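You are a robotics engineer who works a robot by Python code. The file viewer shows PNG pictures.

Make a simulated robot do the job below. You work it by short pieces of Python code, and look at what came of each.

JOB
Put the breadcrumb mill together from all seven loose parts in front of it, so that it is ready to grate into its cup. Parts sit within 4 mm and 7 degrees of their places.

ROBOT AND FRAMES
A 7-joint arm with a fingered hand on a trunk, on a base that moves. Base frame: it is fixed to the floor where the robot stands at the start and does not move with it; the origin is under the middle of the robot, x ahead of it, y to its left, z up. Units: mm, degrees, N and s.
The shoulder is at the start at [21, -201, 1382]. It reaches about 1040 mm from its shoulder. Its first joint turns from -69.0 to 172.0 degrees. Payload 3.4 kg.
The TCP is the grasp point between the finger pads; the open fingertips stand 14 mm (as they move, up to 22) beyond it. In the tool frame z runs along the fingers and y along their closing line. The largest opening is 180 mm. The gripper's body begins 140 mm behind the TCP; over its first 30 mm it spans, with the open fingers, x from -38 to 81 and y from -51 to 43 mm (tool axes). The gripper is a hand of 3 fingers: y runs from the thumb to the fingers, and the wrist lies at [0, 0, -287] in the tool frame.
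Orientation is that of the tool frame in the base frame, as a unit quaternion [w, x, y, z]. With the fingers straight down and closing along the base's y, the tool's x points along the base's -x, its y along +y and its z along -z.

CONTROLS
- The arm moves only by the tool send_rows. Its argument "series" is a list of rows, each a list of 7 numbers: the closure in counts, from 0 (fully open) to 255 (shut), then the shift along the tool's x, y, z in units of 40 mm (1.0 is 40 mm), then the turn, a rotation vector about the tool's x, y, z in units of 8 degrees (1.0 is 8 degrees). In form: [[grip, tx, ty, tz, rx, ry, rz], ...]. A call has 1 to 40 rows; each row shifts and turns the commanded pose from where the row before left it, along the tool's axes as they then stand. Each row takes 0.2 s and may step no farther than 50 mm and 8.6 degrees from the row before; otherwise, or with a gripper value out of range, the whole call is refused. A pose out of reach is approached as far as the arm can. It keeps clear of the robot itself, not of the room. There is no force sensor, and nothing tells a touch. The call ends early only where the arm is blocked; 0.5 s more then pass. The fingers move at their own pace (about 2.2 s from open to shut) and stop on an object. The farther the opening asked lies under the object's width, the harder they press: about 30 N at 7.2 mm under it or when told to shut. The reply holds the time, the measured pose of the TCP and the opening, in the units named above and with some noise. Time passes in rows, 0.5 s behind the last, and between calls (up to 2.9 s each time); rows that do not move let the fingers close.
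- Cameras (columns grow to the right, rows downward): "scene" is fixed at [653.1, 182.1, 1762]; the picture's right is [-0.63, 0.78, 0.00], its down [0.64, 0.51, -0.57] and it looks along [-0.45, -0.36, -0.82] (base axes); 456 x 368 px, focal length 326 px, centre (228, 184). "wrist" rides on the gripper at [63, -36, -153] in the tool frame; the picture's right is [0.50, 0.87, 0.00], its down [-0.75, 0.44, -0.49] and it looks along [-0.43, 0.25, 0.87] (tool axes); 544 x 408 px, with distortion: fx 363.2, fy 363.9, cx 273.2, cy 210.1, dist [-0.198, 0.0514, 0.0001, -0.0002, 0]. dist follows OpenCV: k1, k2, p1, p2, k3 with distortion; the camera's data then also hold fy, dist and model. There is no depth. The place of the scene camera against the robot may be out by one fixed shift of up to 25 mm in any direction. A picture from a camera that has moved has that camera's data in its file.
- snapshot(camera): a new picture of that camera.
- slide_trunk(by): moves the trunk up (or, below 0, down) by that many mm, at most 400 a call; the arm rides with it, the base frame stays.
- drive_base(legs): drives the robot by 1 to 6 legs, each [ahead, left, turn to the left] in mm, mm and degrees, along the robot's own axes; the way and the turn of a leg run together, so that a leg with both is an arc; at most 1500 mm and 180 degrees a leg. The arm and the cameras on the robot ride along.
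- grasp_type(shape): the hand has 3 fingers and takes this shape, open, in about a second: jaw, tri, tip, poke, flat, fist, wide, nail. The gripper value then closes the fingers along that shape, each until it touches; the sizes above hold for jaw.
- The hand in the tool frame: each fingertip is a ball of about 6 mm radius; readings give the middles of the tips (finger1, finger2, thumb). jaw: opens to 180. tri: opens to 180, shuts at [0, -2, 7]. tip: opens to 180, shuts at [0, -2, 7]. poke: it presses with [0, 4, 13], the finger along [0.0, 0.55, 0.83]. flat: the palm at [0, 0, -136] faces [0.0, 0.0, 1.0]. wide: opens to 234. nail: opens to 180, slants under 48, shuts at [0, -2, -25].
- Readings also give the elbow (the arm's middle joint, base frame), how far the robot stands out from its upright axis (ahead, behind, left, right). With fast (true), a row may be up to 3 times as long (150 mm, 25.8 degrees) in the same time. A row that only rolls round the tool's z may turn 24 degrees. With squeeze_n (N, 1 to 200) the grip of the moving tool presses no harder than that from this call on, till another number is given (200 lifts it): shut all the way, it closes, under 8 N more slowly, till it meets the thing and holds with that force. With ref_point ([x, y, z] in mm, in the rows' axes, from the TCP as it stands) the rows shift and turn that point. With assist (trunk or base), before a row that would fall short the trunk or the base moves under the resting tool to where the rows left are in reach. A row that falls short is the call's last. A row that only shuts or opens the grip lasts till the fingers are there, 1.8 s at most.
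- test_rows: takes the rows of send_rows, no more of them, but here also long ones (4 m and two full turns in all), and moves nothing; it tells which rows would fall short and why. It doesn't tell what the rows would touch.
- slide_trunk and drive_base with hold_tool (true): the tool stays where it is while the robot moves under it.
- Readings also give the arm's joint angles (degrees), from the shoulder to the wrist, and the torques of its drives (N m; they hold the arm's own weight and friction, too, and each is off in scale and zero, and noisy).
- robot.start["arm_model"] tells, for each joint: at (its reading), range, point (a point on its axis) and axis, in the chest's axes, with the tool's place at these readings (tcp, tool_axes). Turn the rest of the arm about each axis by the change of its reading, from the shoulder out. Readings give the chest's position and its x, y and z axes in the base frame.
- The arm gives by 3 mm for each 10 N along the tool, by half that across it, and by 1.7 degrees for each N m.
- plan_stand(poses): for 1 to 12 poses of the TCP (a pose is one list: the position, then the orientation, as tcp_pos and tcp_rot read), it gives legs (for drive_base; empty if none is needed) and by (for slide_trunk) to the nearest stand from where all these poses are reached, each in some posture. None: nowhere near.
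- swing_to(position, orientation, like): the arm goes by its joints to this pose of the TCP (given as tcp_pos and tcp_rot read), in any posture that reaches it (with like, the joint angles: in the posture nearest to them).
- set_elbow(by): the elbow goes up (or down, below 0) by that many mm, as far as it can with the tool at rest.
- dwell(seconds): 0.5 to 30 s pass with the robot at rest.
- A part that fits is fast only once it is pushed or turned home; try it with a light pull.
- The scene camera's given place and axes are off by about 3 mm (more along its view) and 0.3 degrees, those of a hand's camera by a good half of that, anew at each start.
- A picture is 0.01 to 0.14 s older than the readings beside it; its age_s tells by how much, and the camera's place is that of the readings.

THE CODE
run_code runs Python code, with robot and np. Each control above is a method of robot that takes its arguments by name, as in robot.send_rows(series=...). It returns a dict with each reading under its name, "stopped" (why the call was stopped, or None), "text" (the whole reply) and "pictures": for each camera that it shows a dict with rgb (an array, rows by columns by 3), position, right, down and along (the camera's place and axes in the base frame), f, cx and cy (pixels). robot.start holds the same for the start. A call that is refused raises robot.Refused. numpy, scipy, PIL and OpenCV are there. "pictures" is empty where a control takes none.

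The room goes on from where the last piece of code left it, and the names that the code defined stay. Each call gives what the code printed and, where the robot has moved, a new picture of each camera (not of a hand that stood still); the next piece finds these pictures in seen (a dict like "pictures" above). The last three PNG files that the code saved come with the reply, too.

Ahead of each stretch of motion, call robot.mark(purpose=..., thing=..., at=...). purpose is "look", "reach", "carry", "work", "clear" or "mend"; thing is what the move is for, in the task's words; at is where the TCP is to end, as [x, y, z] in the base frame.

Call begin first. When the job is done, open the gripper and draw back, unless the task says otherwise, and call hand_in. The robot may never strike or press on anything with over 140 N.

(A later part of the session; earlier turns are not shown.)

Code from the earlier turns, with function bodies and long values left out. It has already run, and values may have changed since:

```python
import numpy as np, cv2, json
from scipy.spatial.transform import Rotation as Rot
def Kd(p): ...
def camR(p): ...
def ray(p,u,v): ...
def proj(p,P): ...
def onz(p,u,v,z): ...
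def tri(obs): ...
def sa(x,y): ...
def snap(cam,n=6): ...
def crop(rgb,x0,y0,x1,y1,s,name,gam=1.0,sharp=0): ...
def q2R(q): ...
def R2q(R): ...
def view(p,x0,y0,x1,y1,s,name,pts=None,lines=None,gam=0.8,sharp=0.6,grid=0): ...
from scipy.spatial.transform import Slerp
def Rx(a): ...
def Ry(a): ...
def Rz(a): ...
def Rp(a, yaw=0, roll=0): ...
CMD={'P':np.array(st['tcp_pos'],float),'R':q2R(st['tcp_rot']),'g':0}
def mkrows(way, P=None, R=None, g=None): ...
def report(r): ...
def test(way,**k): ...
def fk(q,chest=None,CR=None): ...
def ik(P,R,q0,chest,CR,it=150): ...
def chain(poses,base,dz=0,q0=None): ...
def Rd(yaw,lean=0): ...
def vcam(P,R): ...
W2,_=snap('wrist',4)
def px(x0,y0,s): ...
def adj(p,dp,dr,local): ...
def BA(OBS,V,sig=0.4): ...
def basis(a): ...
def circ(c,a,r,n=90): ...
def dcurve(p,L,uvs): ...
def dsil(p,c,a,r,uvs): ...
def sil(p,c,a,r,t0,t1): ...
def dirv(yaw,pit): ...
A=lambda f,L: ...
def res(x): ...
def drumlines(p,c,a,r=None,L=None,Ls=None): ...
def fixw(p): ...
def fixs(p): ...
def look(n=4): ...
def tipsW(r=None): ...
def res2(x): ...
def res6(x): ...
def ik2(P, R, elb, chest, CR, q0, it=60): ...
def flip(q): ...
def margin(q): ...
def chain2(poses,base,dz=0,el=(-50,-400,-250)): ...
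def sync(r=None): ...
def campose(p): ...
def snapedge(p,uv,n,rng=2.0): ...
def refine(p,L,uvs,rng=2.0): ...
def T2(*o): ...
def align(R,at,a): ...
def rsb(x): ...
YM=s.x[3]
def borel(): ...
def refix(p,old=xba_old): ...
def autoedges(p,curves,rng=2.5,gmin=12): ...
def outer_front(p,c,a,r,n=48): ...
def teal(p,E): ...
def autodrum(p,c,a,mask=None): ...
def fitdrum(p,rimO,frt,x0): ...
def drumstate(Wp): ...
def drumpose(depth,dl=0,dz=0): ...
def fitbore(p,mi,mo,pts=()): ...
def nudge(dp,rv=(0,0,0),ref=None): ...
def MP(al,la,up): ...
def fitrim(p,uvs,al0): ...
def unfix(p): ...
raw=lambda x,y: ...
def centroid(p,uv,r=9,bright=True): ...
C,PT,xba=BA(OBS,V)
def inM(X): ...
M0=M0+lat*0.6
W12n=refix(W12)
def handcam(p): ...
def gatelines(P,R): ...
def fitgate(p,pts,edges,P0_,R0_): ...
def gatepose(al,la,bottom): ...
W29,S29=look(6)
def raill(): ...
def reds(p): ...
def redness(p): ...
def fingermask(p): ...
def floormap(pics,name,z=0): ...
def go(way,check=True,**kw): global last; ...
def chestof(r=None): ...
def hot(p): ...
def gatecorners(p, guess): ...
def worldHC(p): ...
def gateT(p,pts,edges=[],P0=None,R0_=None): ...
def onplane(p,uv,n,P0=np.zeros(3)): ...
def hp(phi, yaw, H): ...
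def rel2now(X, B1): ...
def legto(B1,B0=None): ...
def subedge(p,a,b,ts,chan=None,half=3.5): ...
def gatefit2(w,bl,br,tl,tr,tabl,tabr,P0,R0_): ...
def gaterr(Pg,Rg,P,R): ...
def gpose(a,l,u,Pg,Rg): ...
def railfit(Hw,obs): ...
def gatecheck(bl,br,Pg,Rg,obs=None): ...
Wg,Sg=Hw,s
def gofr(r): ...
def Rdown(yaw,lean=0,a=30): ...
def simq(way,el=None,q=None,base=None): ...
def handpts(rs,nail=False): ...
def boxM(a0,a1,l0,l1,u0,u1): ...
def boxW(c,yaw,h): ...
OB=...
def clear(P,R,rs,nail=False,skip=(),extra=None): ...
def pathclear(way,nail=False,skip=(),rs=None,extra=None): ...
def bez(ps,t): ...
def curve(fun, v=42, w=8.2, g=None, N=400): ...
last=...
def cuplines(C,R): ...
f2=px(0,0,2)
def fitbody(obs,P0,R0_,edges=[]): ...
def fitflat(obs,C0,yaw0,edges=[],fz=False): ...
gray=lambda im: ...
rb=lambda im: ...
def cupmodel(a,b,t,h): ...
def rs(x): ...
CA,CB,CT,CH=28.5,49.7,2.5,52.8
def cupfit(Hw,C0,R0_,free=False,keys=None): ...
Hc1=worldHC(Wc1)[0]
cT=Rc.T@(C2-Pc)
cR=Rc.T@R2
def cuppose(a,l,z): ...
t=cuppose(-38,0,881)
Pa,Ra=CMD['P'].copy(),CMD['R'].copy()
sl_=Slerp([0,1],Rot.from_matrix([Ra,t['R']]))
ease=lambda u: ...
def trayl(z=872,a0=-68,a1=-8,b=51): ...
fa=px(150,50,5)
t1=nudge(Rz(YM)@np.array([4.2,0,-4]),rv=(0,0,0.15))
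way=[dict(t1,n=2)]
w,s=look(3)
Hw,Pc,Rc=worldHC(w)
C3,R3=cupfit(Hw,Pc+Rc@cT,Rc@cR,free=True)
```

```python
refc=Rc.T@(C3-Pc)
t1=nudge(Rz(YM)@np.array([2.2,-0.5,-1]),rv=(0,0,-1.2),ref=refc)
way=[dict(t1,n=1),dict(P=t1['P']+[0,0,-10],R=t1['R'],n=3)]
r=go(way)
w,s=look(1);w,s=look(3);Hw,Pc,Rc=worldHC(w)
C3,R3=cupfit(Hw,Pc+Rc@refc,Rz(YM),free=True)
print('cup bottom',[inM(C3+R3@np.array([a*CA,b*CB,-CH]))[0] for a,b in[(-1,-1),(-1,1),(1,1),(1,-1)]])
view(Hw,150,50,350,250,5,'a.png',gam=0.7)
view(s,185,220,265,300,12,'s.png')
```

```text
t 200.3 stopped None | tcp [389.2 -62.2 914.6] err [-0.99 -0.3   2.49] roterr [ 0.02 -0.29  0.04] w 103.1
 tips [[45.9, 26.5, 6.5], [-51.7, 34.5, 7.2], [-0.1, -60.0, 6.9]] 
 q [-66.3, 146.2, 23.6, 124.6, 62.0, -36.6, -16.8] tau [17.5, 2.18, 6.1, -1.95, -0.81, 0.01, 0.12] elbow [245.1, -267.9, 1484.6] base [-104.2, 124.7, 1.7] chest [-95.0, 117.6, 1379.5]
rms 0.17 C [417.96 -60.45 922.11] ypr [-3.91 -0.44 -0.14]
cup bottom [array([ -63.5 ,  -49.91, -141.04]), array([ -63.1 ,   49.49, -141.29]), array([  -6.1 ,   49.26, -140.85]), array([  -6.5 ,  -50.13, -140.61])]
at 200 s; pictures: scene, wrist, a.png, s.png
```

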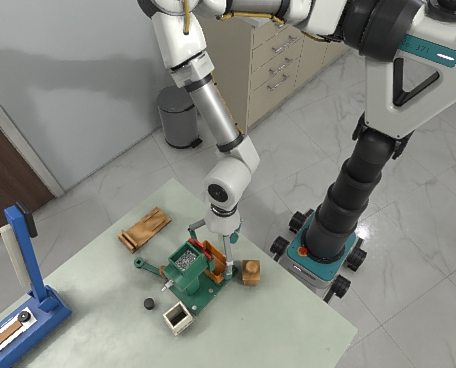

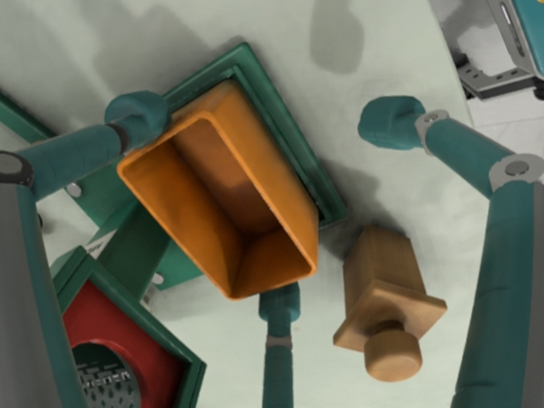

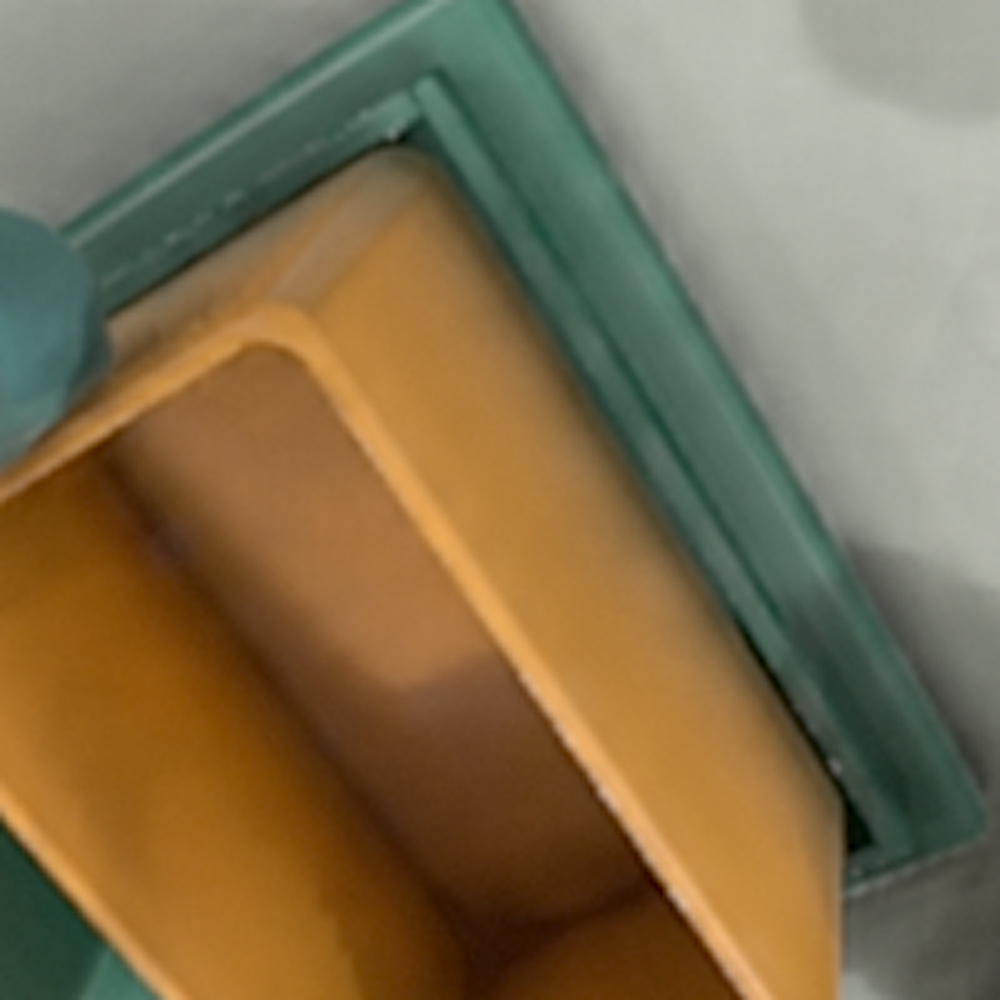

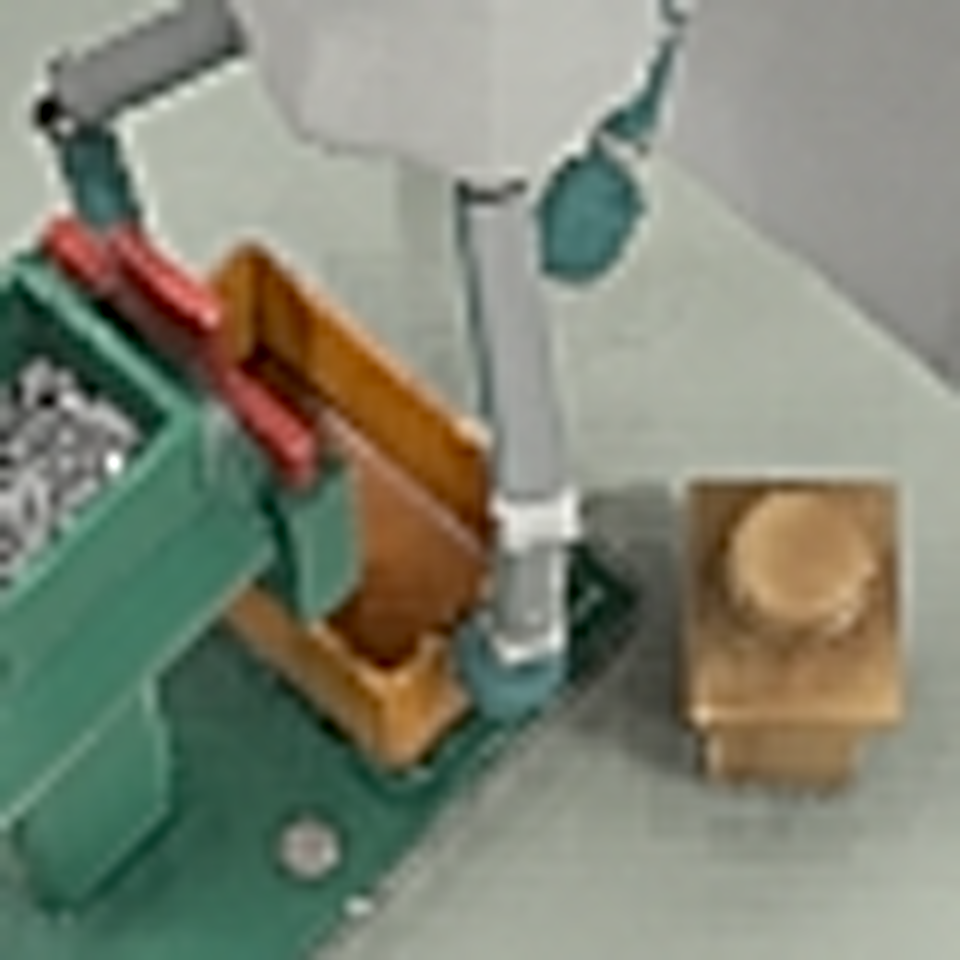

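```python
fb=px(155,295,20)
view(Hc1,105,300,165,380,12,'a.png',gam=1.3)
for z in (910,920,930): print(z,[onz(Sg,*fb(*uv),z)[:2].round(1) for uv in [(505,120),(160,400),(368,678),(722,412)]])
print([onz(Sg,*fb(*uv),860)[:2].round(1) for uv in [(415,815),(797,487)]])
print(tri([(Sg,*fb(160,400)),(Hc1,*f2(237,722))]))
for nm in ['W2','W3','W7n','W8n','W12n','W24','W25','W26','W27','W28','W29','W30']:
    p=globals()[nm];print(nm,p['position'].round(),proj(p,np.array([600,-20,900.]))[0].round())
```

```text
910 [array([548.6, -52.1]), array([599.2, -61.7]), array([605.9, -19.7]), array([557.1,  -7.4])]
920 [array([549.8, -49.3]), array([599.8, -58.8]), array([606.5, -17.3]), array([558.3,  -5.1])]
930 [array([551. , -46.4]), array([600.5, -55.8]), array([607. , -14.8]), array([559.4,  -2.8])]
[array([611. , -16.1]), array([552.2,  -5.1])]
(array([599.46, -55.44, 926.65]), [1.5, 1.5])
W2 [ 277. -355. 1204.] [253. 348.]
W3 [ 289. -365. 1096.] [228. 417.]
W7n [ 247. -368. 1102.] [204. 414.]
W8n [ 250. -366. 1102.] [203. 413.]
W12n [ 256. -412. 1045.] [157. 184.]
W24 [ 320. -117. 1119.] [254. 147.]
W25 [ 448. -303. 1158.] [566. 214.]
W26 [ 446. -299. 1114.] [610. 228.]
W27 [ 444. -297. 1115.] [605. 230.]
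W28 [ 438. -296. 1166.] [564. 206.]
W29 [ 363.  -70. 1281.] [300. 212.]
W30 [ 228. -473. 1396.] [518. 320.]
at 200 s; pictures: a.png
```

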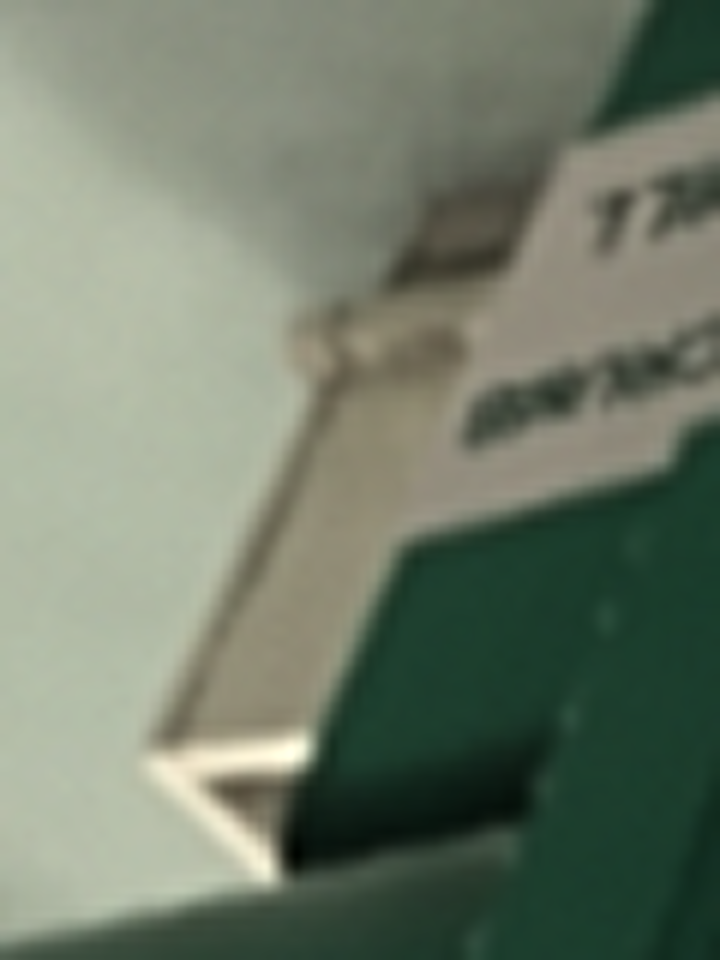

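```python
def around(p,X,h,sc,name,**kw):
    u,v=proj(p,np.array(X,float))[0];x0,y0=int(u-h),int(v-h);x0=max(0,x0);y0=max(0,y0)
    x1=min(p['rgb'].shape[1],int(u+h));y1=min(p['rgb'].shape[0],int(v+h))
    view(p,x0,y0,x1,y1,sc,name,**kw);print(name,'origin',x0,y0,'scale',sc);return px(x0,y0,sc)
fA=around(W12n,[579,-31,895],40,11,'a.png',gam=1.2)
fB=around(W2,[579,-31,895],36,12,'b.png',gam=1.2)
fC=around(W29,MP(40,0,57),70,7,'c.png',gam=0.7)
```

```text
a.png origin 122 152 scale 11
b.png origin 224 302 scale 12
c.png origin 196 139 scale 7
at 200 s; pictures: a.png, b.png, c.png
```

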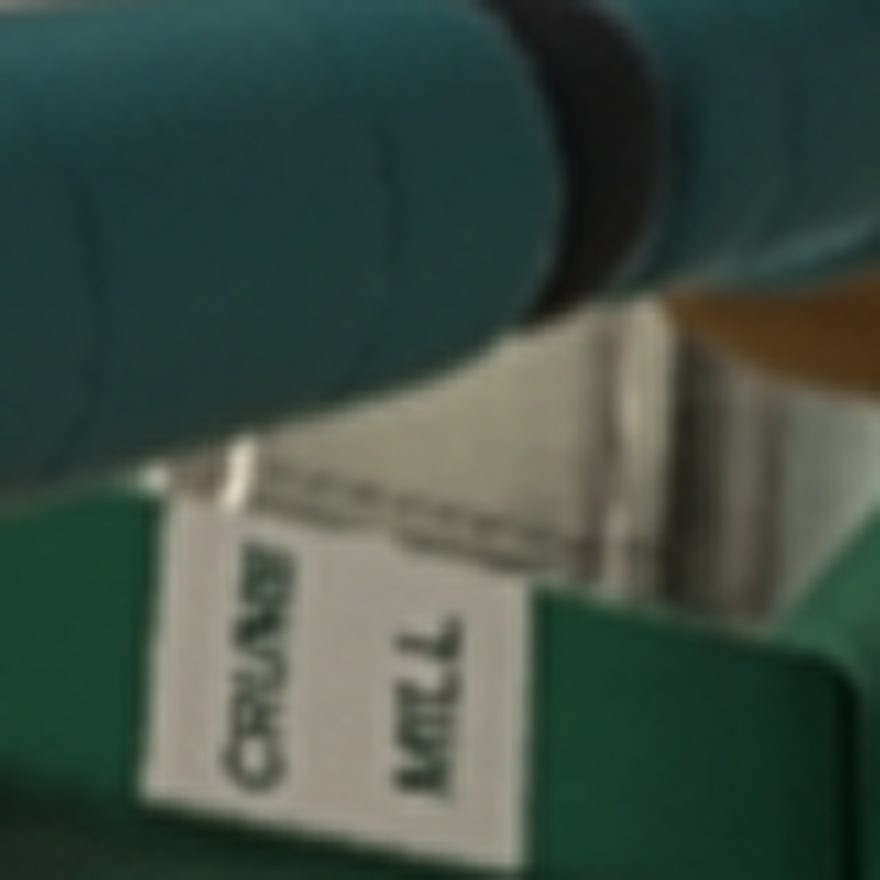

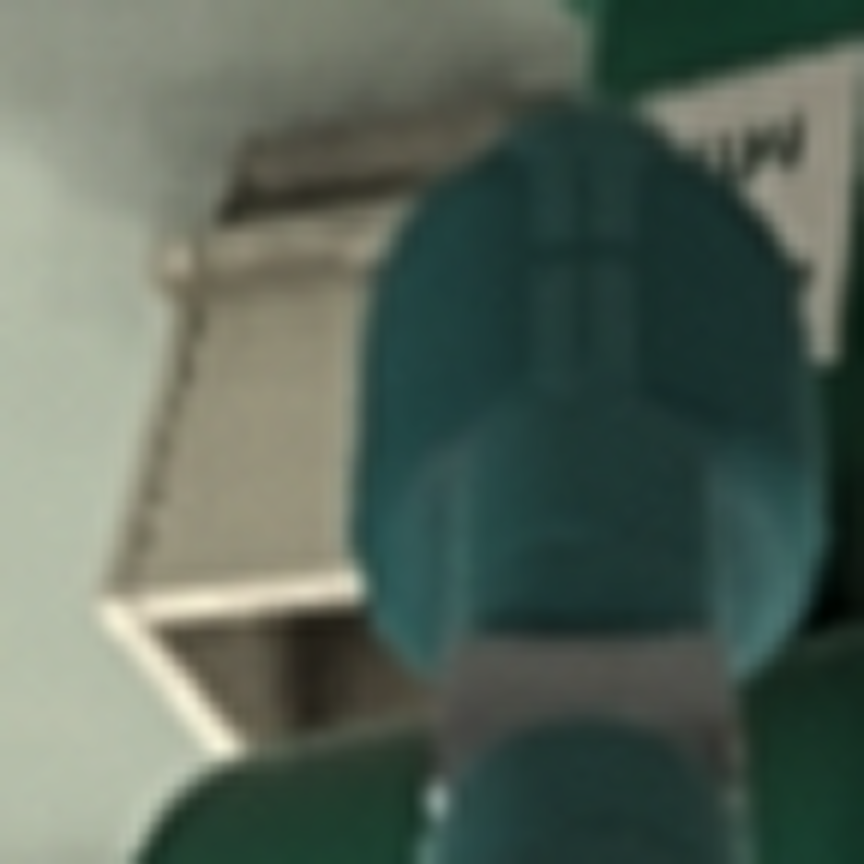

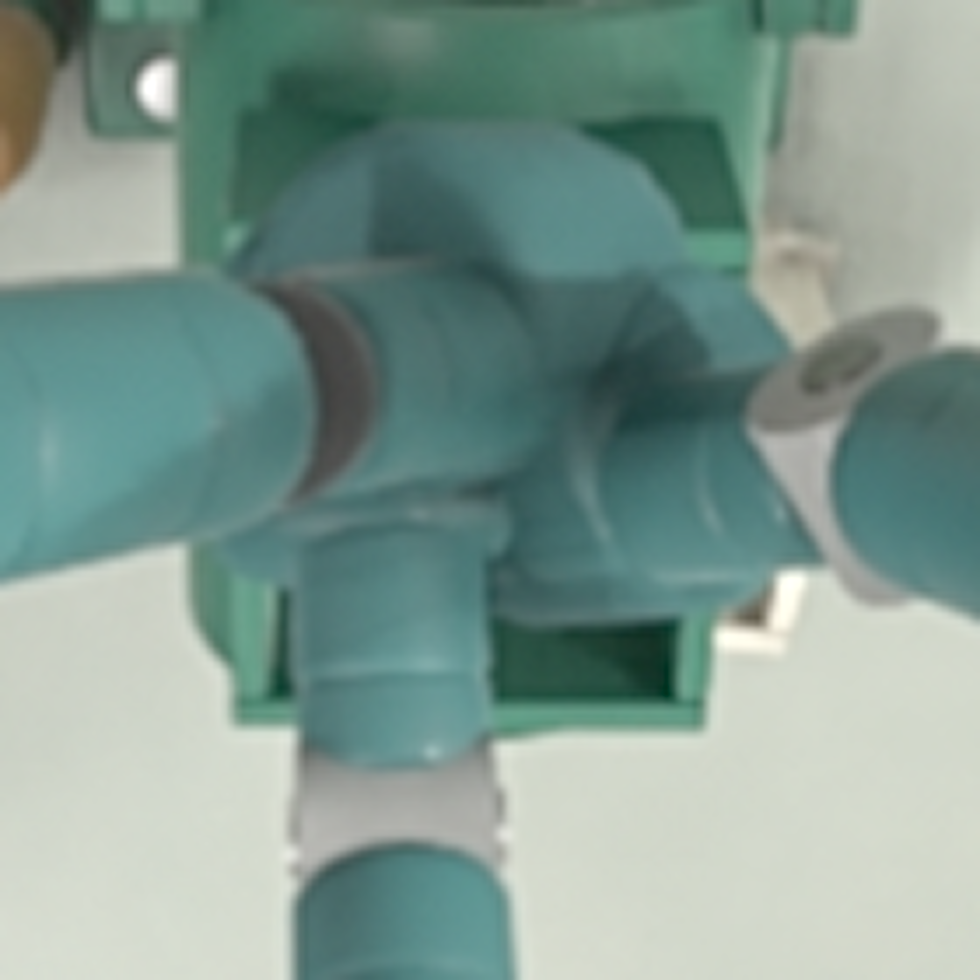

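```python
def clear(P,R,rs,nail=False,skip=(),extra=None):
    hp_=handpts(rs,nail) if extra is None else np.vstack([handpts(rs,nail),extra]);X=P+hp_[:,:3]@R.T;out={}
    for k,(c,Rb,h) in OB.items():
        if k in skip: continue
        L=(X-c)@Rb
        if k=='barrel': d=np.c_[np.abs(L[:,0])-h[0],np.hypot(L[:,1],L[:,2])-h[1]]
        else: d=np.abs(L)-h
        out[k]=(np.linalg.norm(np.maximum(d,0),axis=1)+np.minimum(d.max(1),0)-hp_[:,3]).min()
    return out
hopC=np.array([579.2,-31,926.5]);hopY=-11.3
OB['hopper']=boxW([579.2,-31,893.2],hopY,[25,21.5,33.3]);OB['cup']=boxM(-64,-6,-50,50,-142,-88)
def Rhop(yaw,side=0): return Rz(yaw)@Rx(-side)@Rdown(0,0,-90)
Rh=Rhop(hopY-2,2.5);print(Rh)
Ph=hopC+dirv(hopY,0)*13+[0,0,-12]-Rh@np.array([0,15.9,7])
print(Ph,sorted([(k,round(v)) for k,v in clear(Ph,Rh,46).items()],key=lambda kv:kv[1])[:5])
Ppre=Ph+[14,14,125]
Pa,Ra=CMD['P'].copy(),CMD['R'].copy()
P1=Pa+[-8,0,45]
way=[dict(P=Pa,R=Ra,g=62,n=1),dict(P=P1,R=Ra,g=62,n=2)]
way+=curve(lambda t:(bez([P1,[345,-50,1120],[440,40,1175],[610,20,1150],Ppre],t),Rdown(-3.7+(hopY-2+3.7)*t,7*(1-t),30-120*np.clip((t-0.12)/0.8,0,1))@Rot.from_rotvec(t*Rot.from_matrix(Rdown(hopY-2,0,-90).T@Rh).as_rotvec()).as_matrix()),v=46,w=8.3,g=lambda t:62+(gofr(47)-62)*np.clip((t-.3)/.5,0,1))
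print(len(way),pathclear(way));print(test(way))
way2=[dict(P=Ph+[7,7,60],R=Rh),dict(P=Ph+[1,1,25],R=Rh),dict(P=Ph,R=Rh)]
print(pathclear(way+way2,skip=('cup','rails','pusher','knob','gate','tab')));print(test(way+way2))
```

```text
[[ 0.23  0.97 -0.01]
 [ 0.97 -0.23 -0.04]
 [-0.04 -0.   -1.  ]]
[576.54 -29.59 921.49] [('hopper', 10), ('barrel', 13), ('chute', 15), ('shaft', 18), ('post', 24)]
20 {'cup': (1, 0), 'rails': (20, 2), 'gate': (27, 2), 'tab': (29, 0), 'barrel': (29, 20)}
would fall short: row 15, 16, 17, 18, 19, 20, 21 (row 15: joint 1, 2 at its end (1 is at the shoulder); short by 14.0 mm and 5.0 degrees; another posture of the arm reaches the last pose; with assist the robot looks for a place from which the rows are in reach)
fingertips at the last pose, as now bent (base frame): [[626.0, 22.0, 1037.0], [612.0, -75.0, 1041.0], [532.0, -3.0, 1039.0]]
{'hopper': (11, 24), 'barrel': (13, 24), 'chute': (15, 24), 'shaft': (18, 24), 'post': (24, 24)}
would fall short: row 15, 16, 17, 18, 19, 20, 21, 22, 23, 24, 25 (row 15: joint 1, 2 at its end (1 is at the shoulder); short by 14.0 mm and 5.0 degrees; another posture of the arm reaches the last pose; with assist the robot looks for a place from which the rows are in reach)
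fingertips at the last pose, as now bent (base frame): [[612.0, 9.0, 912.0], [598.0, -89.0, 916.0], [518.0, -16.0, 914.0]]
at 200 s; pictures: scene, wrist
```

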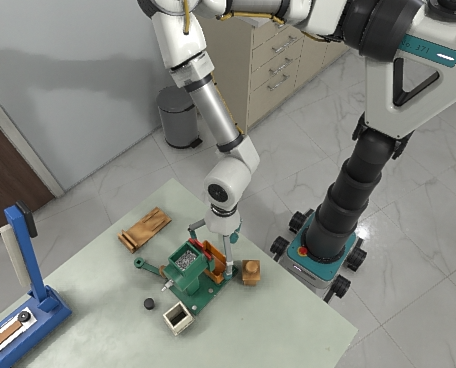

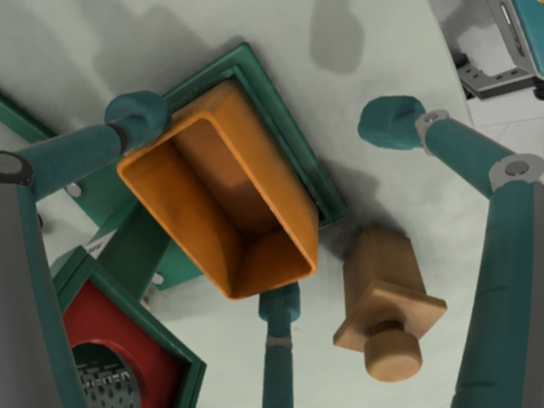

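```python
ch,CR=chestof();q0=np.array(last['joint angles'])
Ps=Pa+[-30,-10,235]
qs,e,pts=ik2(Ps,Ra,np.array([150,-330,1600.]),ch,CR,q0);print(qs.round(),e,pts[3].round())
Pe=Ph+[14,14,215]
def swingsim(qa,qb,ch,CR,rs=70,n=21,show=True):
    Pa_,Ra_,_,_=fk(qa,ch,CR);Pb_,Rb_,_,_=fk(qb,ch,CR);mn=(1e9,);dev=0;low=1e9
    for t in np.linspace(0,1,n):
        P,R,pts,_=fk(qa+(qb-qa)*t,ch,CR);c=clear(P,R,rs);k=min(c,key=c.get)
        u=(Pb_-Pa_)/np.linalg.norm(Pb_-Pa_);d=np.linalg.norm(np.cross(P-Pa_,u));dev=max(dev,d);low=min(low,P[2])
        if c[k]<mn[0]:mn=(round(c[k]),k,t)
        if show: print(round(t,2),P.round(),R[:,2].round(2),'elb',pts[3].round(),k,round(c[k]))
    return mn,round(dev),round(low)
for el in ([150,-350,1150],[200,-300,1300],[200,-330,1380]):
    for g0 in ([50,50,-60,70,80,-90,100],[50,50,-60,70,-100,90,-80]):
        qe,e,pts=ik2(Pe,Rh,np.array(el,float),ch,CR,np.array(g0,float));print(qe.round(),round(e),pts[3].round(),swingsim(qs,qe,ch,CR,show=False))
```

```text
[-35. 134.  34. 137. 102. -57. -42.] 2.360884497795176e-13 [ 120. -332. 1597.]
[  74.   20.  -54.   74.   64. -115.   58.] 0 [ 294. -173. 1294.] ((-3, 'chute', np.float64(0.9)), 333, 1033)
[  73.   17.  -37.   55. -137.  116. -147.] 0 [ 297. -161. 1297.] ((51, 'card', np.float64(0.9500000000000001)), 517, 1124)
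[  82.   25.  -70.   75.   77. -106.   62.] 0 [ 293. -200. 1341.] ((1, 'chute', np.float64(0.9)), 306, 1033)
[  82.   23.  -61.   52. -114.  107. -141.] 0 [ 298. -188. 1344.] ((42, 'card', np.float64(0.9)), 493, 1124)
[ 92.  27. -86.  76.  89. -97.  63.] 0 [ 291. -212. 1393.] ((-17, 'chute', np.float64(0.8500000000000001)), 283, 1028)
[  91.   25.  -84.   51.  -95.   98. -139.] 0 [ 296. -198. 1391.] ((39, 'card', np.float64(0.9)), 467, 1121)
at 200 s; pictures: none, as the robot has not moved
```

```python
res=[]
for zs in (120,180):
  Ps=Pa+[-25,-10,zs]
  qs,e,pts=ik2(Ps,Ra,np.array([190,-310,1560.]),ch,CR,q0);print(qs.round(),e,pts[3].round())
  for Pe in ([400,-120,1150],[450,-100,1200],[500,-80,1200],[560,-40,1220],[380,-150,1100]):
    for lean in (0,15,30):
      Re=Rdown(hopY,lean,-90)
      for el in ([100,-400,1300],[150,-380,1380],[100,-380,1200]):
        qe,e,pts=ik2(np.array(Pe,float),Re,np.array(el,float),ch,CR,np.array([50,50,-60,100,80,-90,100.]))
        if e<1 and margin(qe)>4: res.append((zs,Pe,lean,qe.round(),swingsim(qs,qe,ch,CR,show=False,n=13)))
for x in sorted(res,key=lambda x:x[4][1])[:25]: print(x)
```

```text
[-48. 139.  25. 136.  80. -44. -29.] 5.392640207733813e-13 [ 181. -308. 1559.]
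[-42. 135.  31. 137.  91. -52. -37.] 2.49399488080602e-13 [ 149. -327. 1574.]
(180, [380, -150, 1100], 15, array([ 53.,  68., -53., 139.,  68., -98.,  76.]), ((34, 'tab', np.float64(1.0)), 71, 1087))
(180, [380, -150, 1100], 0, array([  62.,   63.,  -55.,  126.,   85., -104.,   71.]), ((27, 'tab', np.float64(1.0)), 76, 1081))
(180, [380, -150, 1100], 15, array([ 81.,  73., -84., 139.,  71., -87.,  79.]), ((34, 'tab', np.float64(1.0)), 80, 1083))
(180, [380, -150, 1100], 0, array([ 85.,  67., -83., 126.,  90., -93.,  72.]), ((27, 'tab', np.float64(1.0)), 81, 1075))
(120, [380, -150, 1100], 15, array([ 53.,  68., -53., 139.,  68., -98.,  76.]), ((12, 'gate', np.float64(0.08333333333333333)), 122, 1032))
(120, [380, -150, 1100], 15, array([ 81.,  73., -84., 139.,  71., -87.,  79.]), ((22, 'gate', np.float64(0.08333333333333333)), 136, 1032))
(120, [380, -150, 1100], 0, array([  62.,   63.,  -55.,  126.,   85., -104.,   71.]), ((19, 'gate', np.float64(0.08333333333333333)), 140, 1032))
(120, [380, -150, 1100], 0, array([ 85.,  67., -83., 126.,  90., -93.,  72.]), ((27, 'tab', np.float64(1.0)), 150, 1032))
(180, [400, -120, 1150], 15, array([  64.,   61.,  -55.,  136.,   75., -105.,   79.]), ((47, 'tab', np.float64(0.08333333333333333)), 169, 1092))
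(180, [400, -120, 1150], 15, array([ 84.,  66., -78., 136.,  78., -94.,  81.]), ((48, 'tab', np.float64(0.0)), 172, 1092))
(180, [400, -120, 1150], 0, array([ 87.,  61., -77., 122.,  94., -99.,  75.]), ((48, 'tab', np.float64(0.9166666666666666)), 182, 1092))
(180, [400, -120, 1150], 0, array([  70.,   57.,  -56.,  122.,   90., -110.,   75.]), ((48, 'tab', np.float64(0.0)), 183, 1092))
(120, [400, -120, 1150], 15, array([  64.,   61.,  -55.,  136.,   75., -105.,   79.]), ((18, 'gate', np.float64(0.08333333333333333)), 201, 1032))
(120, [400, -120, 1150], 15, array([ 84.,  66., -78., 136.,  78., -94.,  81.]), ((26, 'gate', np.float64(0.08333333333333333)), 208, 1032))
(180, [450, -100, 1200], 30, array([  70.,   58.,  -60.,  138.,   61., -104.,   82.]), ((48, 'tab', np.float64(0.0)), 214, 1092))
(180, [450, -100, 1200], 30, array([ 87.,  62., -79., 138.,  65., -95.,  86.]), ((48, 'tab', np.float64(0.0)), 217, 1092))
(120, [400, -120, 1150], 0, array([  70.,   57.,  -56.,  122.,   90., -110.,   75.]), ((25, 'chute', np.float64(0.08333333333333333)), 222, 1032))
(180, [450, -100, 1200], 15, array([  75.,   54.,  -58.,  125.,   78., -108.,   77.]), ((48, 'tab', np.float64(0.0)), 224, 1092))
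(180, [450, -100, 1200], 15, array([ 89.,  58., -75., 126.,  83., -99.,  79.]), ((48, 'tab', np.float64(0.0)), 224, 1092))
(120, [400, -120, 1150], 0, array([ 87.,  61., -77., 122.,  94., -99.,  75.]), ((30, 'rails', np.float64(0.0)), 227, 1032))
(120, [450, -100, 1200], 30, array([  70.,   58.,  -60.,  138.,   61., -104.,   82.]), ((21, 'chute', np.float64(0.08333333333333333)), 232, 1032))
(120, [450, -100, 1200], 30, array([ 87.,  62., -79., 138.,  65., -95.,  86.]), ((26, 'chute', np.float64(0.08333333333333333)), 239, 1032))
(180, [500, -80, 1200], 30, array([ 90.,  56., -84., 129.,  64., -92.,  84.]), ((48, 'tab', np.float64(0.0)), 239, 1092))
(180, [450, -100, 1200], 0, array([  91.,   52.,  -75.,  111.,   96., -105.,   72.]), ((48, 'tab', np.float64(0.0)), 241, 1092))
(180, [500, -80, 1200], 30, array([  75.,   53.,  -67.,  129.,   60., -101.,   80.]), ((48, 'tab', np.float64(0.0)), 242, 1092))
at 200 s; pictures: none, as the robot has not moved
```

```python
Ps=Pa+[-35,-40,185]
way=[dict(P=Pa,R=Ra,g=62,n=1),dict(P=Pa+[-6,0,42],R=Ra,g=62,n=2),dict(P=Pa+[-22,-10,110],R=Ra,g=62,n=2),dict(P=Ps,R=Ra,g=gofr(47),n=2)]
print(pathclear(way))
robot.mark(purpose='clear',thing='cup',at=[float(x) for x in Ps])
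r=go(way)
w,s=look(1);w,s=look(3);Hw,Pc,Rc=worldHC(w);Wc2=Hw
cupM=MP(-35.5,0,0);cupM[2]=921
view(Hw,130,130,430,408,3,'w.png',lines=cuplines(cupM,Rz(YM)),gam=0.7)
```

```text
{'cup': (1, 0), 'rails': (19, 2), 'gate': (26, 2), 'tab': (29, 0), 'table': (29, 0)}
t 203.4 stopped None | tcp [ 358.1 -101.2 1099.3] err [2.91 0.7  2.19] roterr [0.31 0.01 0.06] w 80.8
 tips [[40.8, 24.1, 6.8], [-40.3, 23.7, 7.1], [-0.1, -47.2, 7.2]] 
 q [-37.7, 132.2, 27.8, 138.0, 92.1, -52.5, -40.2] tau [13.91, 7.92, 8.07, -2.28, -0.78, -0.02, 0.06] elbow [122.2, -342.9, 1575.4] base [-104.3, 124.7, 1.7] chest [-95.8, 118.4, 1378.6]
at 203 s; pictures: scene, wrist, w.png
```

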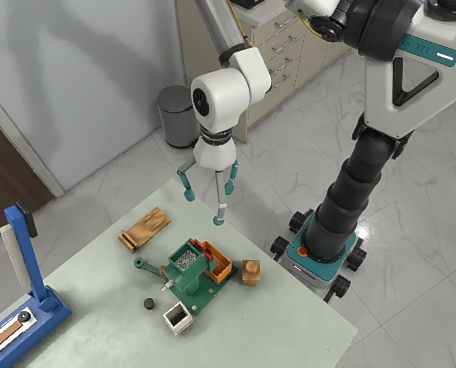

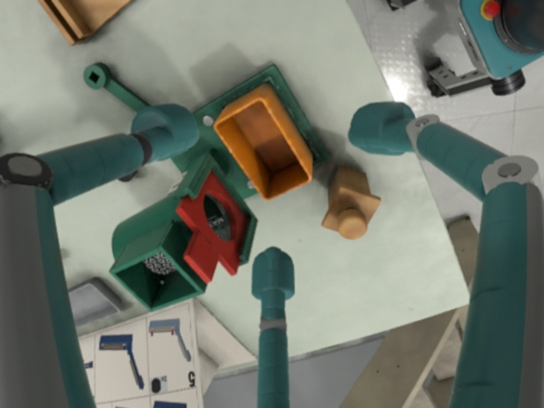

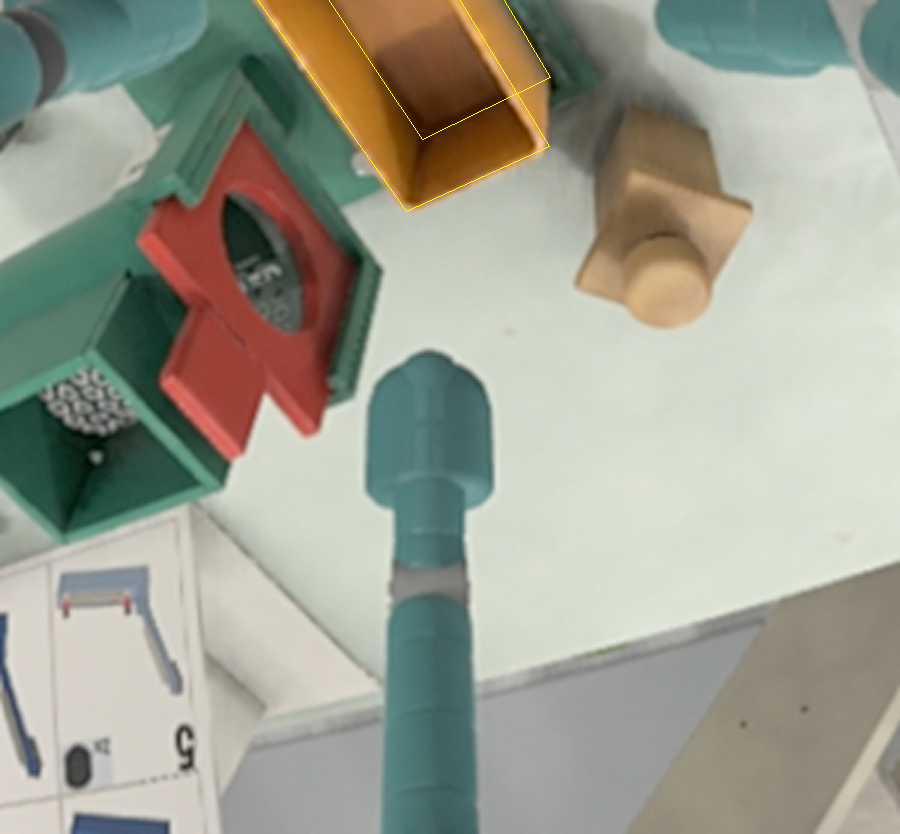

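```python
view(Wc2,185,55,345,215,6,'a.png',gam=0.7)
def rectM(a0,a1,l,u): return np.array([MP(a,b,u) for a,b in[(a0,l),(a0,-l),(a1,-l),(a1,l),(a0,l)]])
view(Wc2,100,225,220,325,8,'b.png',gam=0.7,lines=[rectM(12,67,24,57)])
ch,CR=chestof();qs=np.array(last['joint angles'])
for Pe in ([380,-150,1110],[385,-160,1120],[370,-170,1120]):
  for lean in (5,15):
    Re=Rdown(hopY,lean,-90)
    for el in ([100,-400,1300],[150,-380,1380]):
        qe,e,pts=ik2(np.array(Pe,float),Re,np.array(el,float),ch,CR,np.array([50,50,-60,100,80,-90,100.]))
        print(Pe,lean,qe.round(),swingsim(qs,qe,ch,CR,rs=47,show=False,n=17))
```

```text
[380, -150, 1110] 5 [  60.   64.  -53.  130.   81. -104.   73.] ((52, 'tab', np.float64(1.0)), 101, 1091)
[380, -150, 1110] 5 [ 84.  69. -80. 130.  86. -93.  74.] ((52, 'tab', np.float64(1.0)), 107, 1086)
[380, -150, 1110] 15 [ 54.  68. -51. 139.  70. -99.  76.] ((55, 'tab', np.float64(1.0)), 96, 1095)
[380, -150, 1110] 15 [ 81.  73. -81. 139.  73. -89.  79.] ((55, 'tab', np.float64(1.0)), 106, 1090)
[385, -160, 1120] 5 [  59.   64.  -50.  129.   82. -105.   71.] ((57, 'tab', np.float64(0.0)), 103, 1099)
[385, -160, 1120] 5 [ 82.  69. -77. 129.  86. -94.  72.] ((57, 'tab', np.float64(0.0)), 111, 1094)
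[385, -160, 1120] 15 [  53.   68.  -48.  138.   71. -100.   74.] ((57, 'tab', np.float64(0.0)), 97, 1099)
[385, -160, 1120] 15 [ 79.  73. -77. 138.  75. -90.  77.] ((57, 'tab', np.float64(0.0)), 107, 1099)
[370, -170, 1120] 5 [  55.   66.  -46.  131.   82. -106.   71.] ((57, 'tab', np.float64(0.0)), 68, 1099)
[370, -170, 1120] 5 [ 79.  72. -74. 131.  86. -95.  72.] ((57, 'tab', np.float64(0.0)), 76, 1099)
[370, -170, 1120] 15 [  47.   70.  -42.  140.   71. -101.   73.] ((57, 'tab', np.float64(0.0)), 61, 1099)
[370, -170, 1120] 15 [ 74.  76. -73. 140.  75. -91.  76.] ((57, 'tab', np.float64(0.0)), 72, 1099)
at 203 s; pictures: a.png, b.png
```

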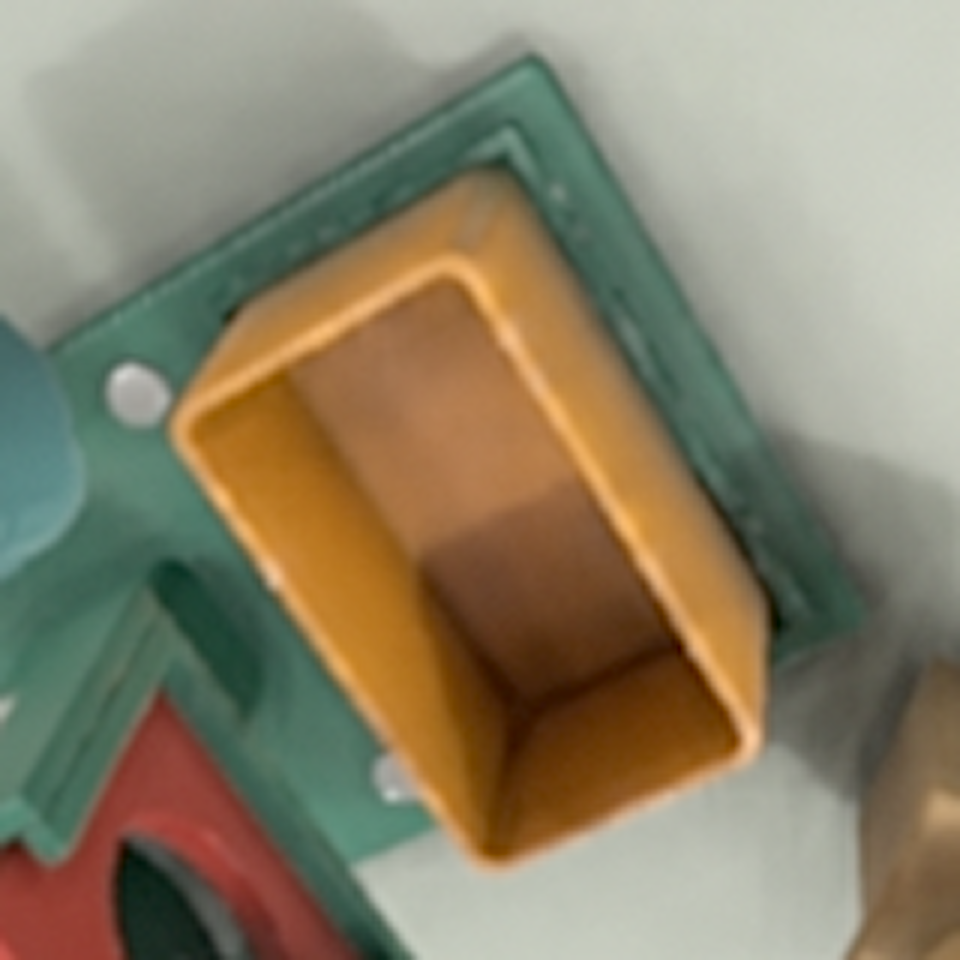

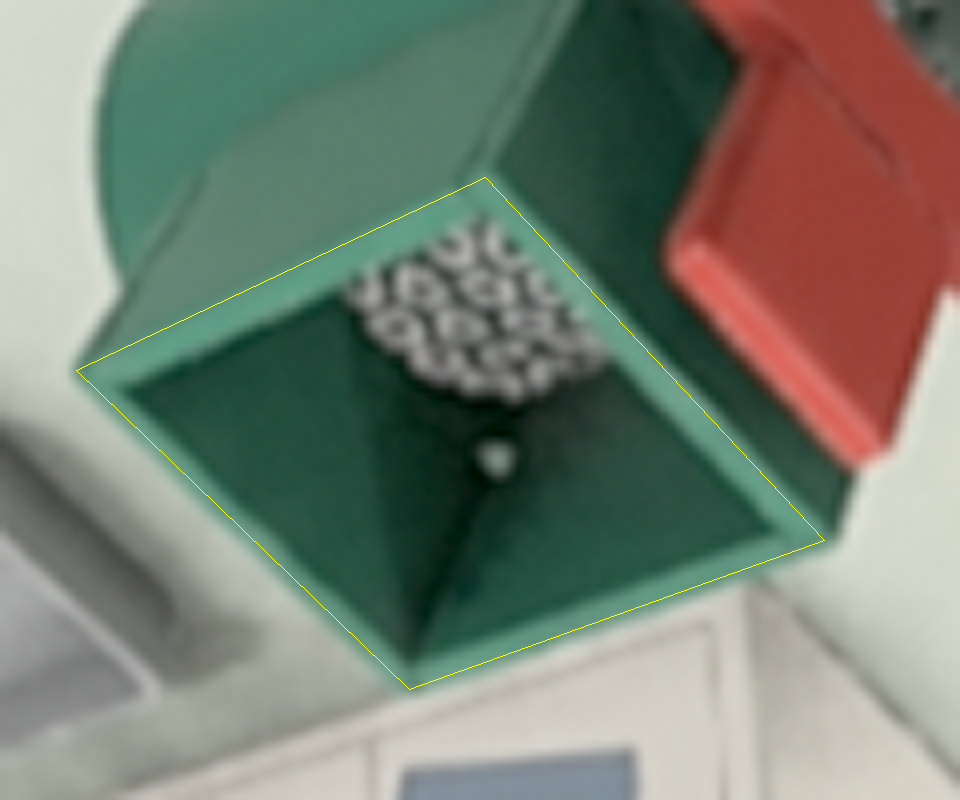

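```python
f8=px(100,225,8)
print('chute inner',[inM(onz(Wc2,*f8(*uv),M0[2]+57))[0][:2] for uv in [(480,215),(122,392),(410,665),(780,530)]])
print('chute outer',[inM(onz(Wc2,*f8(*uv),M0[2]+57))[0][:2] for uv in [(488,177),(75,373),(410,695),(832,543)]])
robot.mark(purpose='reach',thing='hopper',at=[float(x) for x in Ph])
Re=Rdown(hopY,5,-90)
r=robot.swing_to(position=[385,-160,1120],orientation=[float(x) for x in R2q(Re)],like=[78,68,-72,129,86,-96,72]);last=r;print(r['stopped']);sync();report(r)
CMD['P']=np.array([385,-160,1120.]);CMD['R']=Re
```

```text
chute inner [array([ 15.4 , -20.96]), array([ 64.65, -19.94]), array([64.19, 21.19]), array([15.05, 21.16])]
chute outer [array([ 11.78, -23.9 ]), array([ 67.49, -23.83]), array([67.6 , 24.72]), array([11.52, 24.59])]
None
t 208.2 stopped None | tcp [ 384.5 -159.4 1120.3] err [0. 0. 0.] roterr [0. 0. 0.] w 81.9
 tips [[41.4, 23.0, 6.5], [-41.2, 23.1, 7.3], [-0.2, -47.7, 7.1]] 
 q [74.0, 67.5, -68.0, 129.6, 84.8, -97.8, 72.9] tau [14.7, 2.99, 10.75, 0.78, -1.05, 0.02, 0.12] elbow [109.1, -419.5, 1346.8] base [-104.2, 124.7, 1.7] chest [-96.4, 117.5, 1382.2]
at 208 s; pictures: scene, wrist
```

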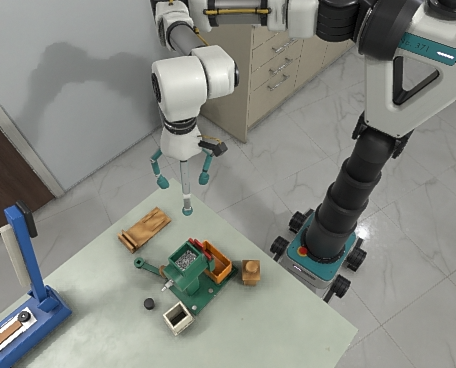

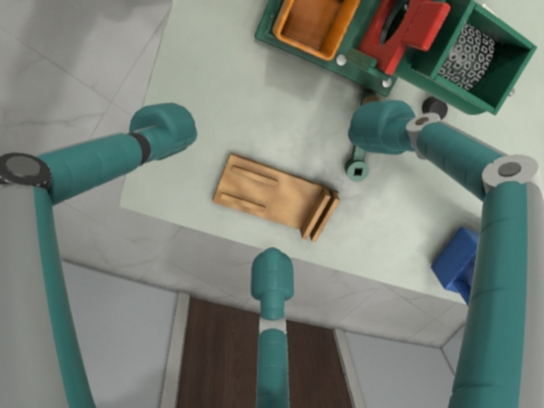

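```python
Wc3=worldHC(look(3)[0])[0]
Pa,Ra=CMD['P'].copy(),CMD['R'].copy();sl_=Slerp([0,1],Rot.from_matrix([Ra,Rh]))
Ppre=Ph+[16,16,120]
way=curve(lambda t:(bez([Pa,[480,-80,1135],[596,-8,1150],Ppre],t),sl_(t).as_matrix()),v=42)
print(len(way),pathclear(way))
r=go(way)
w,s=look(1);w,s=look(4);Hw,Pc,Rc=worldHC(w);Wh1=Hw
def hopl(C,R,a=25,b=21.5):
    o=np.array([[x*a,y*b,0] for x,y in[(1,1),(1,-1),(-1,-1),(-1,1),(1,1)]])
    return [C+o@R.T]
fH=around(Hw,hopC-[0,0,25],70,7,'a.png',lines=hopl(hopC,Rz(hopY)),gam=1.3)
```

```text
8 {'barrel': (28, 7), 'shaft': (33, 7), 'chute': (34, 6), 'tab': (41, 3), 'card': (42, 7)}
t 210.5 stopped None | tcp [ 593.6  -12.1 1042.1] err [1.06 1.49 0.61] roterr [-0.03 -0.05 -0.09] w 81.9
 tips [[41.4, 23.0, 6.5], [-41.2, 23.1, 7.3], [-0.2, -47.7, 7.1]] 
 q [78.0, 25.1, -77.3, 74.3, 75.9, -96.2, 62.5] tau [25.32, 0.88, 9.93, 1.91, -0.99, 0.11, 0.15] elbow [284.9, -200.5, 1311.3] base [-104.1, 124.7, 1.7] chest [-93.1, 119.3, 1380.2]
a.png origin 180 50 scale 7
at 210 s; pictures: scene, wrist, a.png
```

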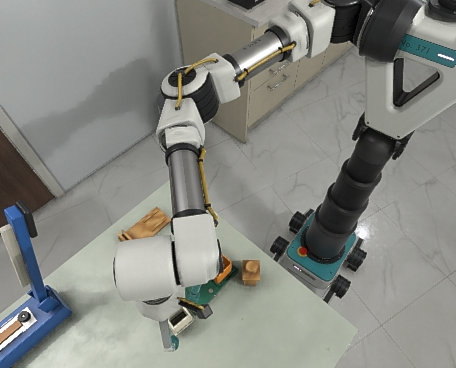

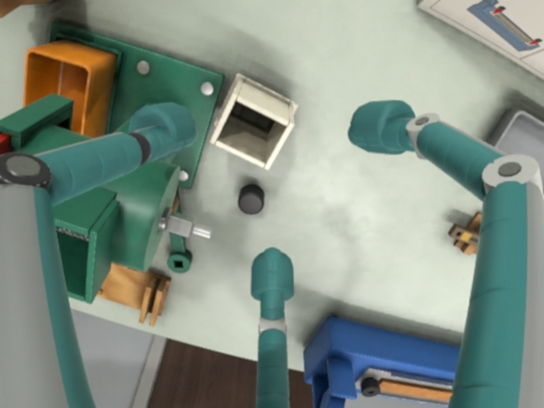

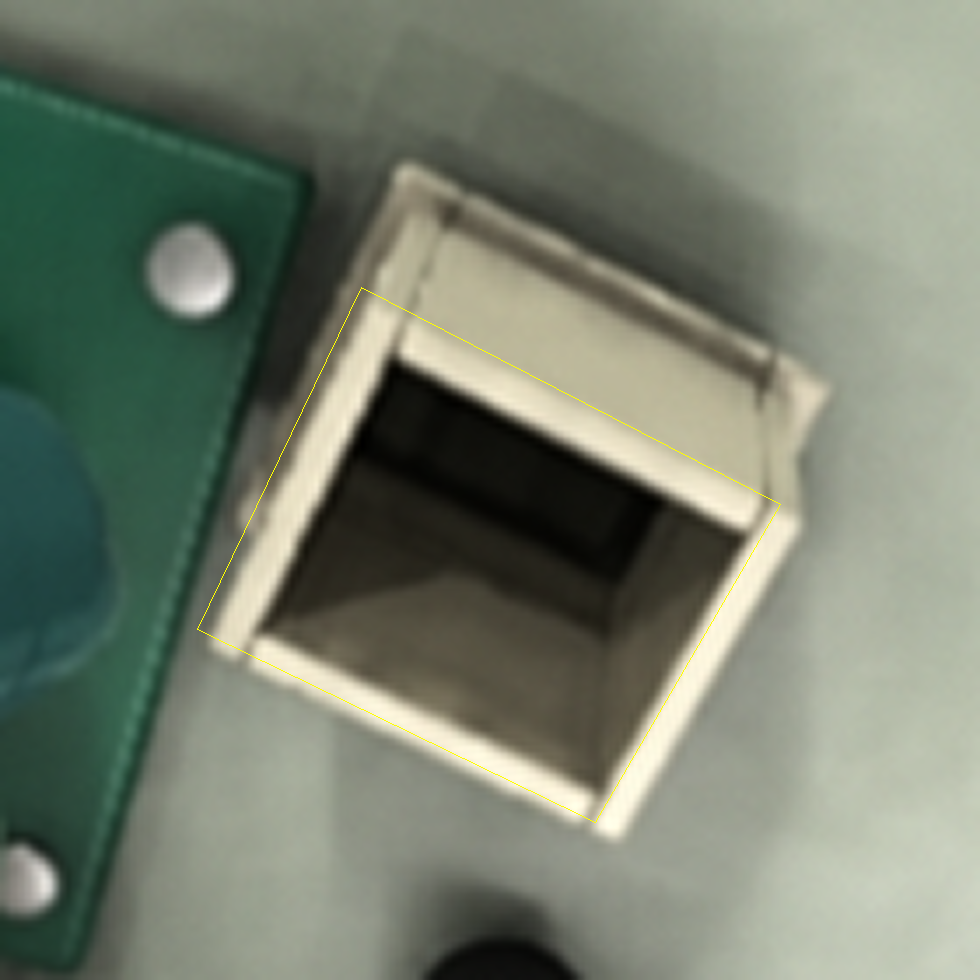

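```python
outer=[(802,521),(617,842),(211,641),(370,297)];inner=[(748,533),(598,797),(264,630),(398,358)]
so=[(368,678),(160,400),(505,120),(722,412)]
for a,b in zip(outer,so): print(tri([(Wh1,*fH(*a)),(Sg,*fb(*b))]))
print(tri([(Wh1,*fH(617,842)),(Hc1,*px(105,300,12)(143,755)),(W2,*fB(95,603))]))
print('collar',tri([(Wh1,*fH(831,388)),(Sg,*fb(415,815))]))
for z in (926,):
    O=np.array([onz(Wh1,*fH(*uv),z) for uv in outer]);I=np.array([onz(Wh1,*fH(*uv),z) for uv in inner])
    c=O.mean(0);d=(O[0]+O[1]-O[2]-O[3]);e=(O[0]+O[3]-O[1]-O[2]);yaw=(np.degrees(np.arctan2(d[1],d[0]))+np.degrees(np.arctan2(e[1],e[0]))-90)/2
    print(c,yaw,((O-c)@Rz(yaw))[:,:2],((I-c)@Rz(yaw))[:,:2])
    for zc in (878,882): print(zc,[(onz(Wh1,*fH(*uv),zc)-c)@Rz(yaw) for uv in [(831,388),(403,162),(238,520)]])
print('bolt',inM(onz(Wh1,*fH(191,271),870.3)),inM(onz(Wh1,*fH(20,880),870.3)))
fS=around(Wh1,MP(100,0,0),36,13,'a.png',gam=0.9)
fK=around(Wh1,PT['nuttop'],24,16,'b.png',gam=0.5)
```

```text
(array([607.99, -10.64, 945.16]), [0.5, 0.5])
(array([601.11, -53.25, 938.26]), [0.2, 0.2])
(array([552.22, -45.02, 934.24]), [0.7, 0.7])
(array([561.9 ,   2.53, 955.39]), [0.6, 0.6])
(array([601.79, -56.17, 929.03]), [1.2, 2.3, 1.3])
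collar (array([612.71,  -7.68, 898.47]), [0.3, 0.3])
[581.38 -32.24 926.  ] -11.10447426114817 [[ 25.7   21.58]
 [ 25.88 -22.  ]
 [-25.52 -21.36]
 [-26.06  21.79]] [[ 21.23  17.6 ]
 [ 21.35 -18.  ]
 [-20.75 -17.41]
 [-20.63  17.25]]
878 [array([ 29.66,  25.36, -48.  ]), array([-29.69,  25.6 , -48.  ]), array([-28.98, -25.32, -48.  ])]
882 [array([ 28.96,  26.24, -44.  ]), array([-29.64,  26.47, -44.  ]), array([-28.93, -23.8 , -44.  ])]
bolt [[  78.52   43.94 -139.96]] [[  78.7   -47.89 -139.96]]
a.png origin 144 186 scale 13
b.png origin 224 176 scale 16
at 210 s; pictures: a.png, b.png
```

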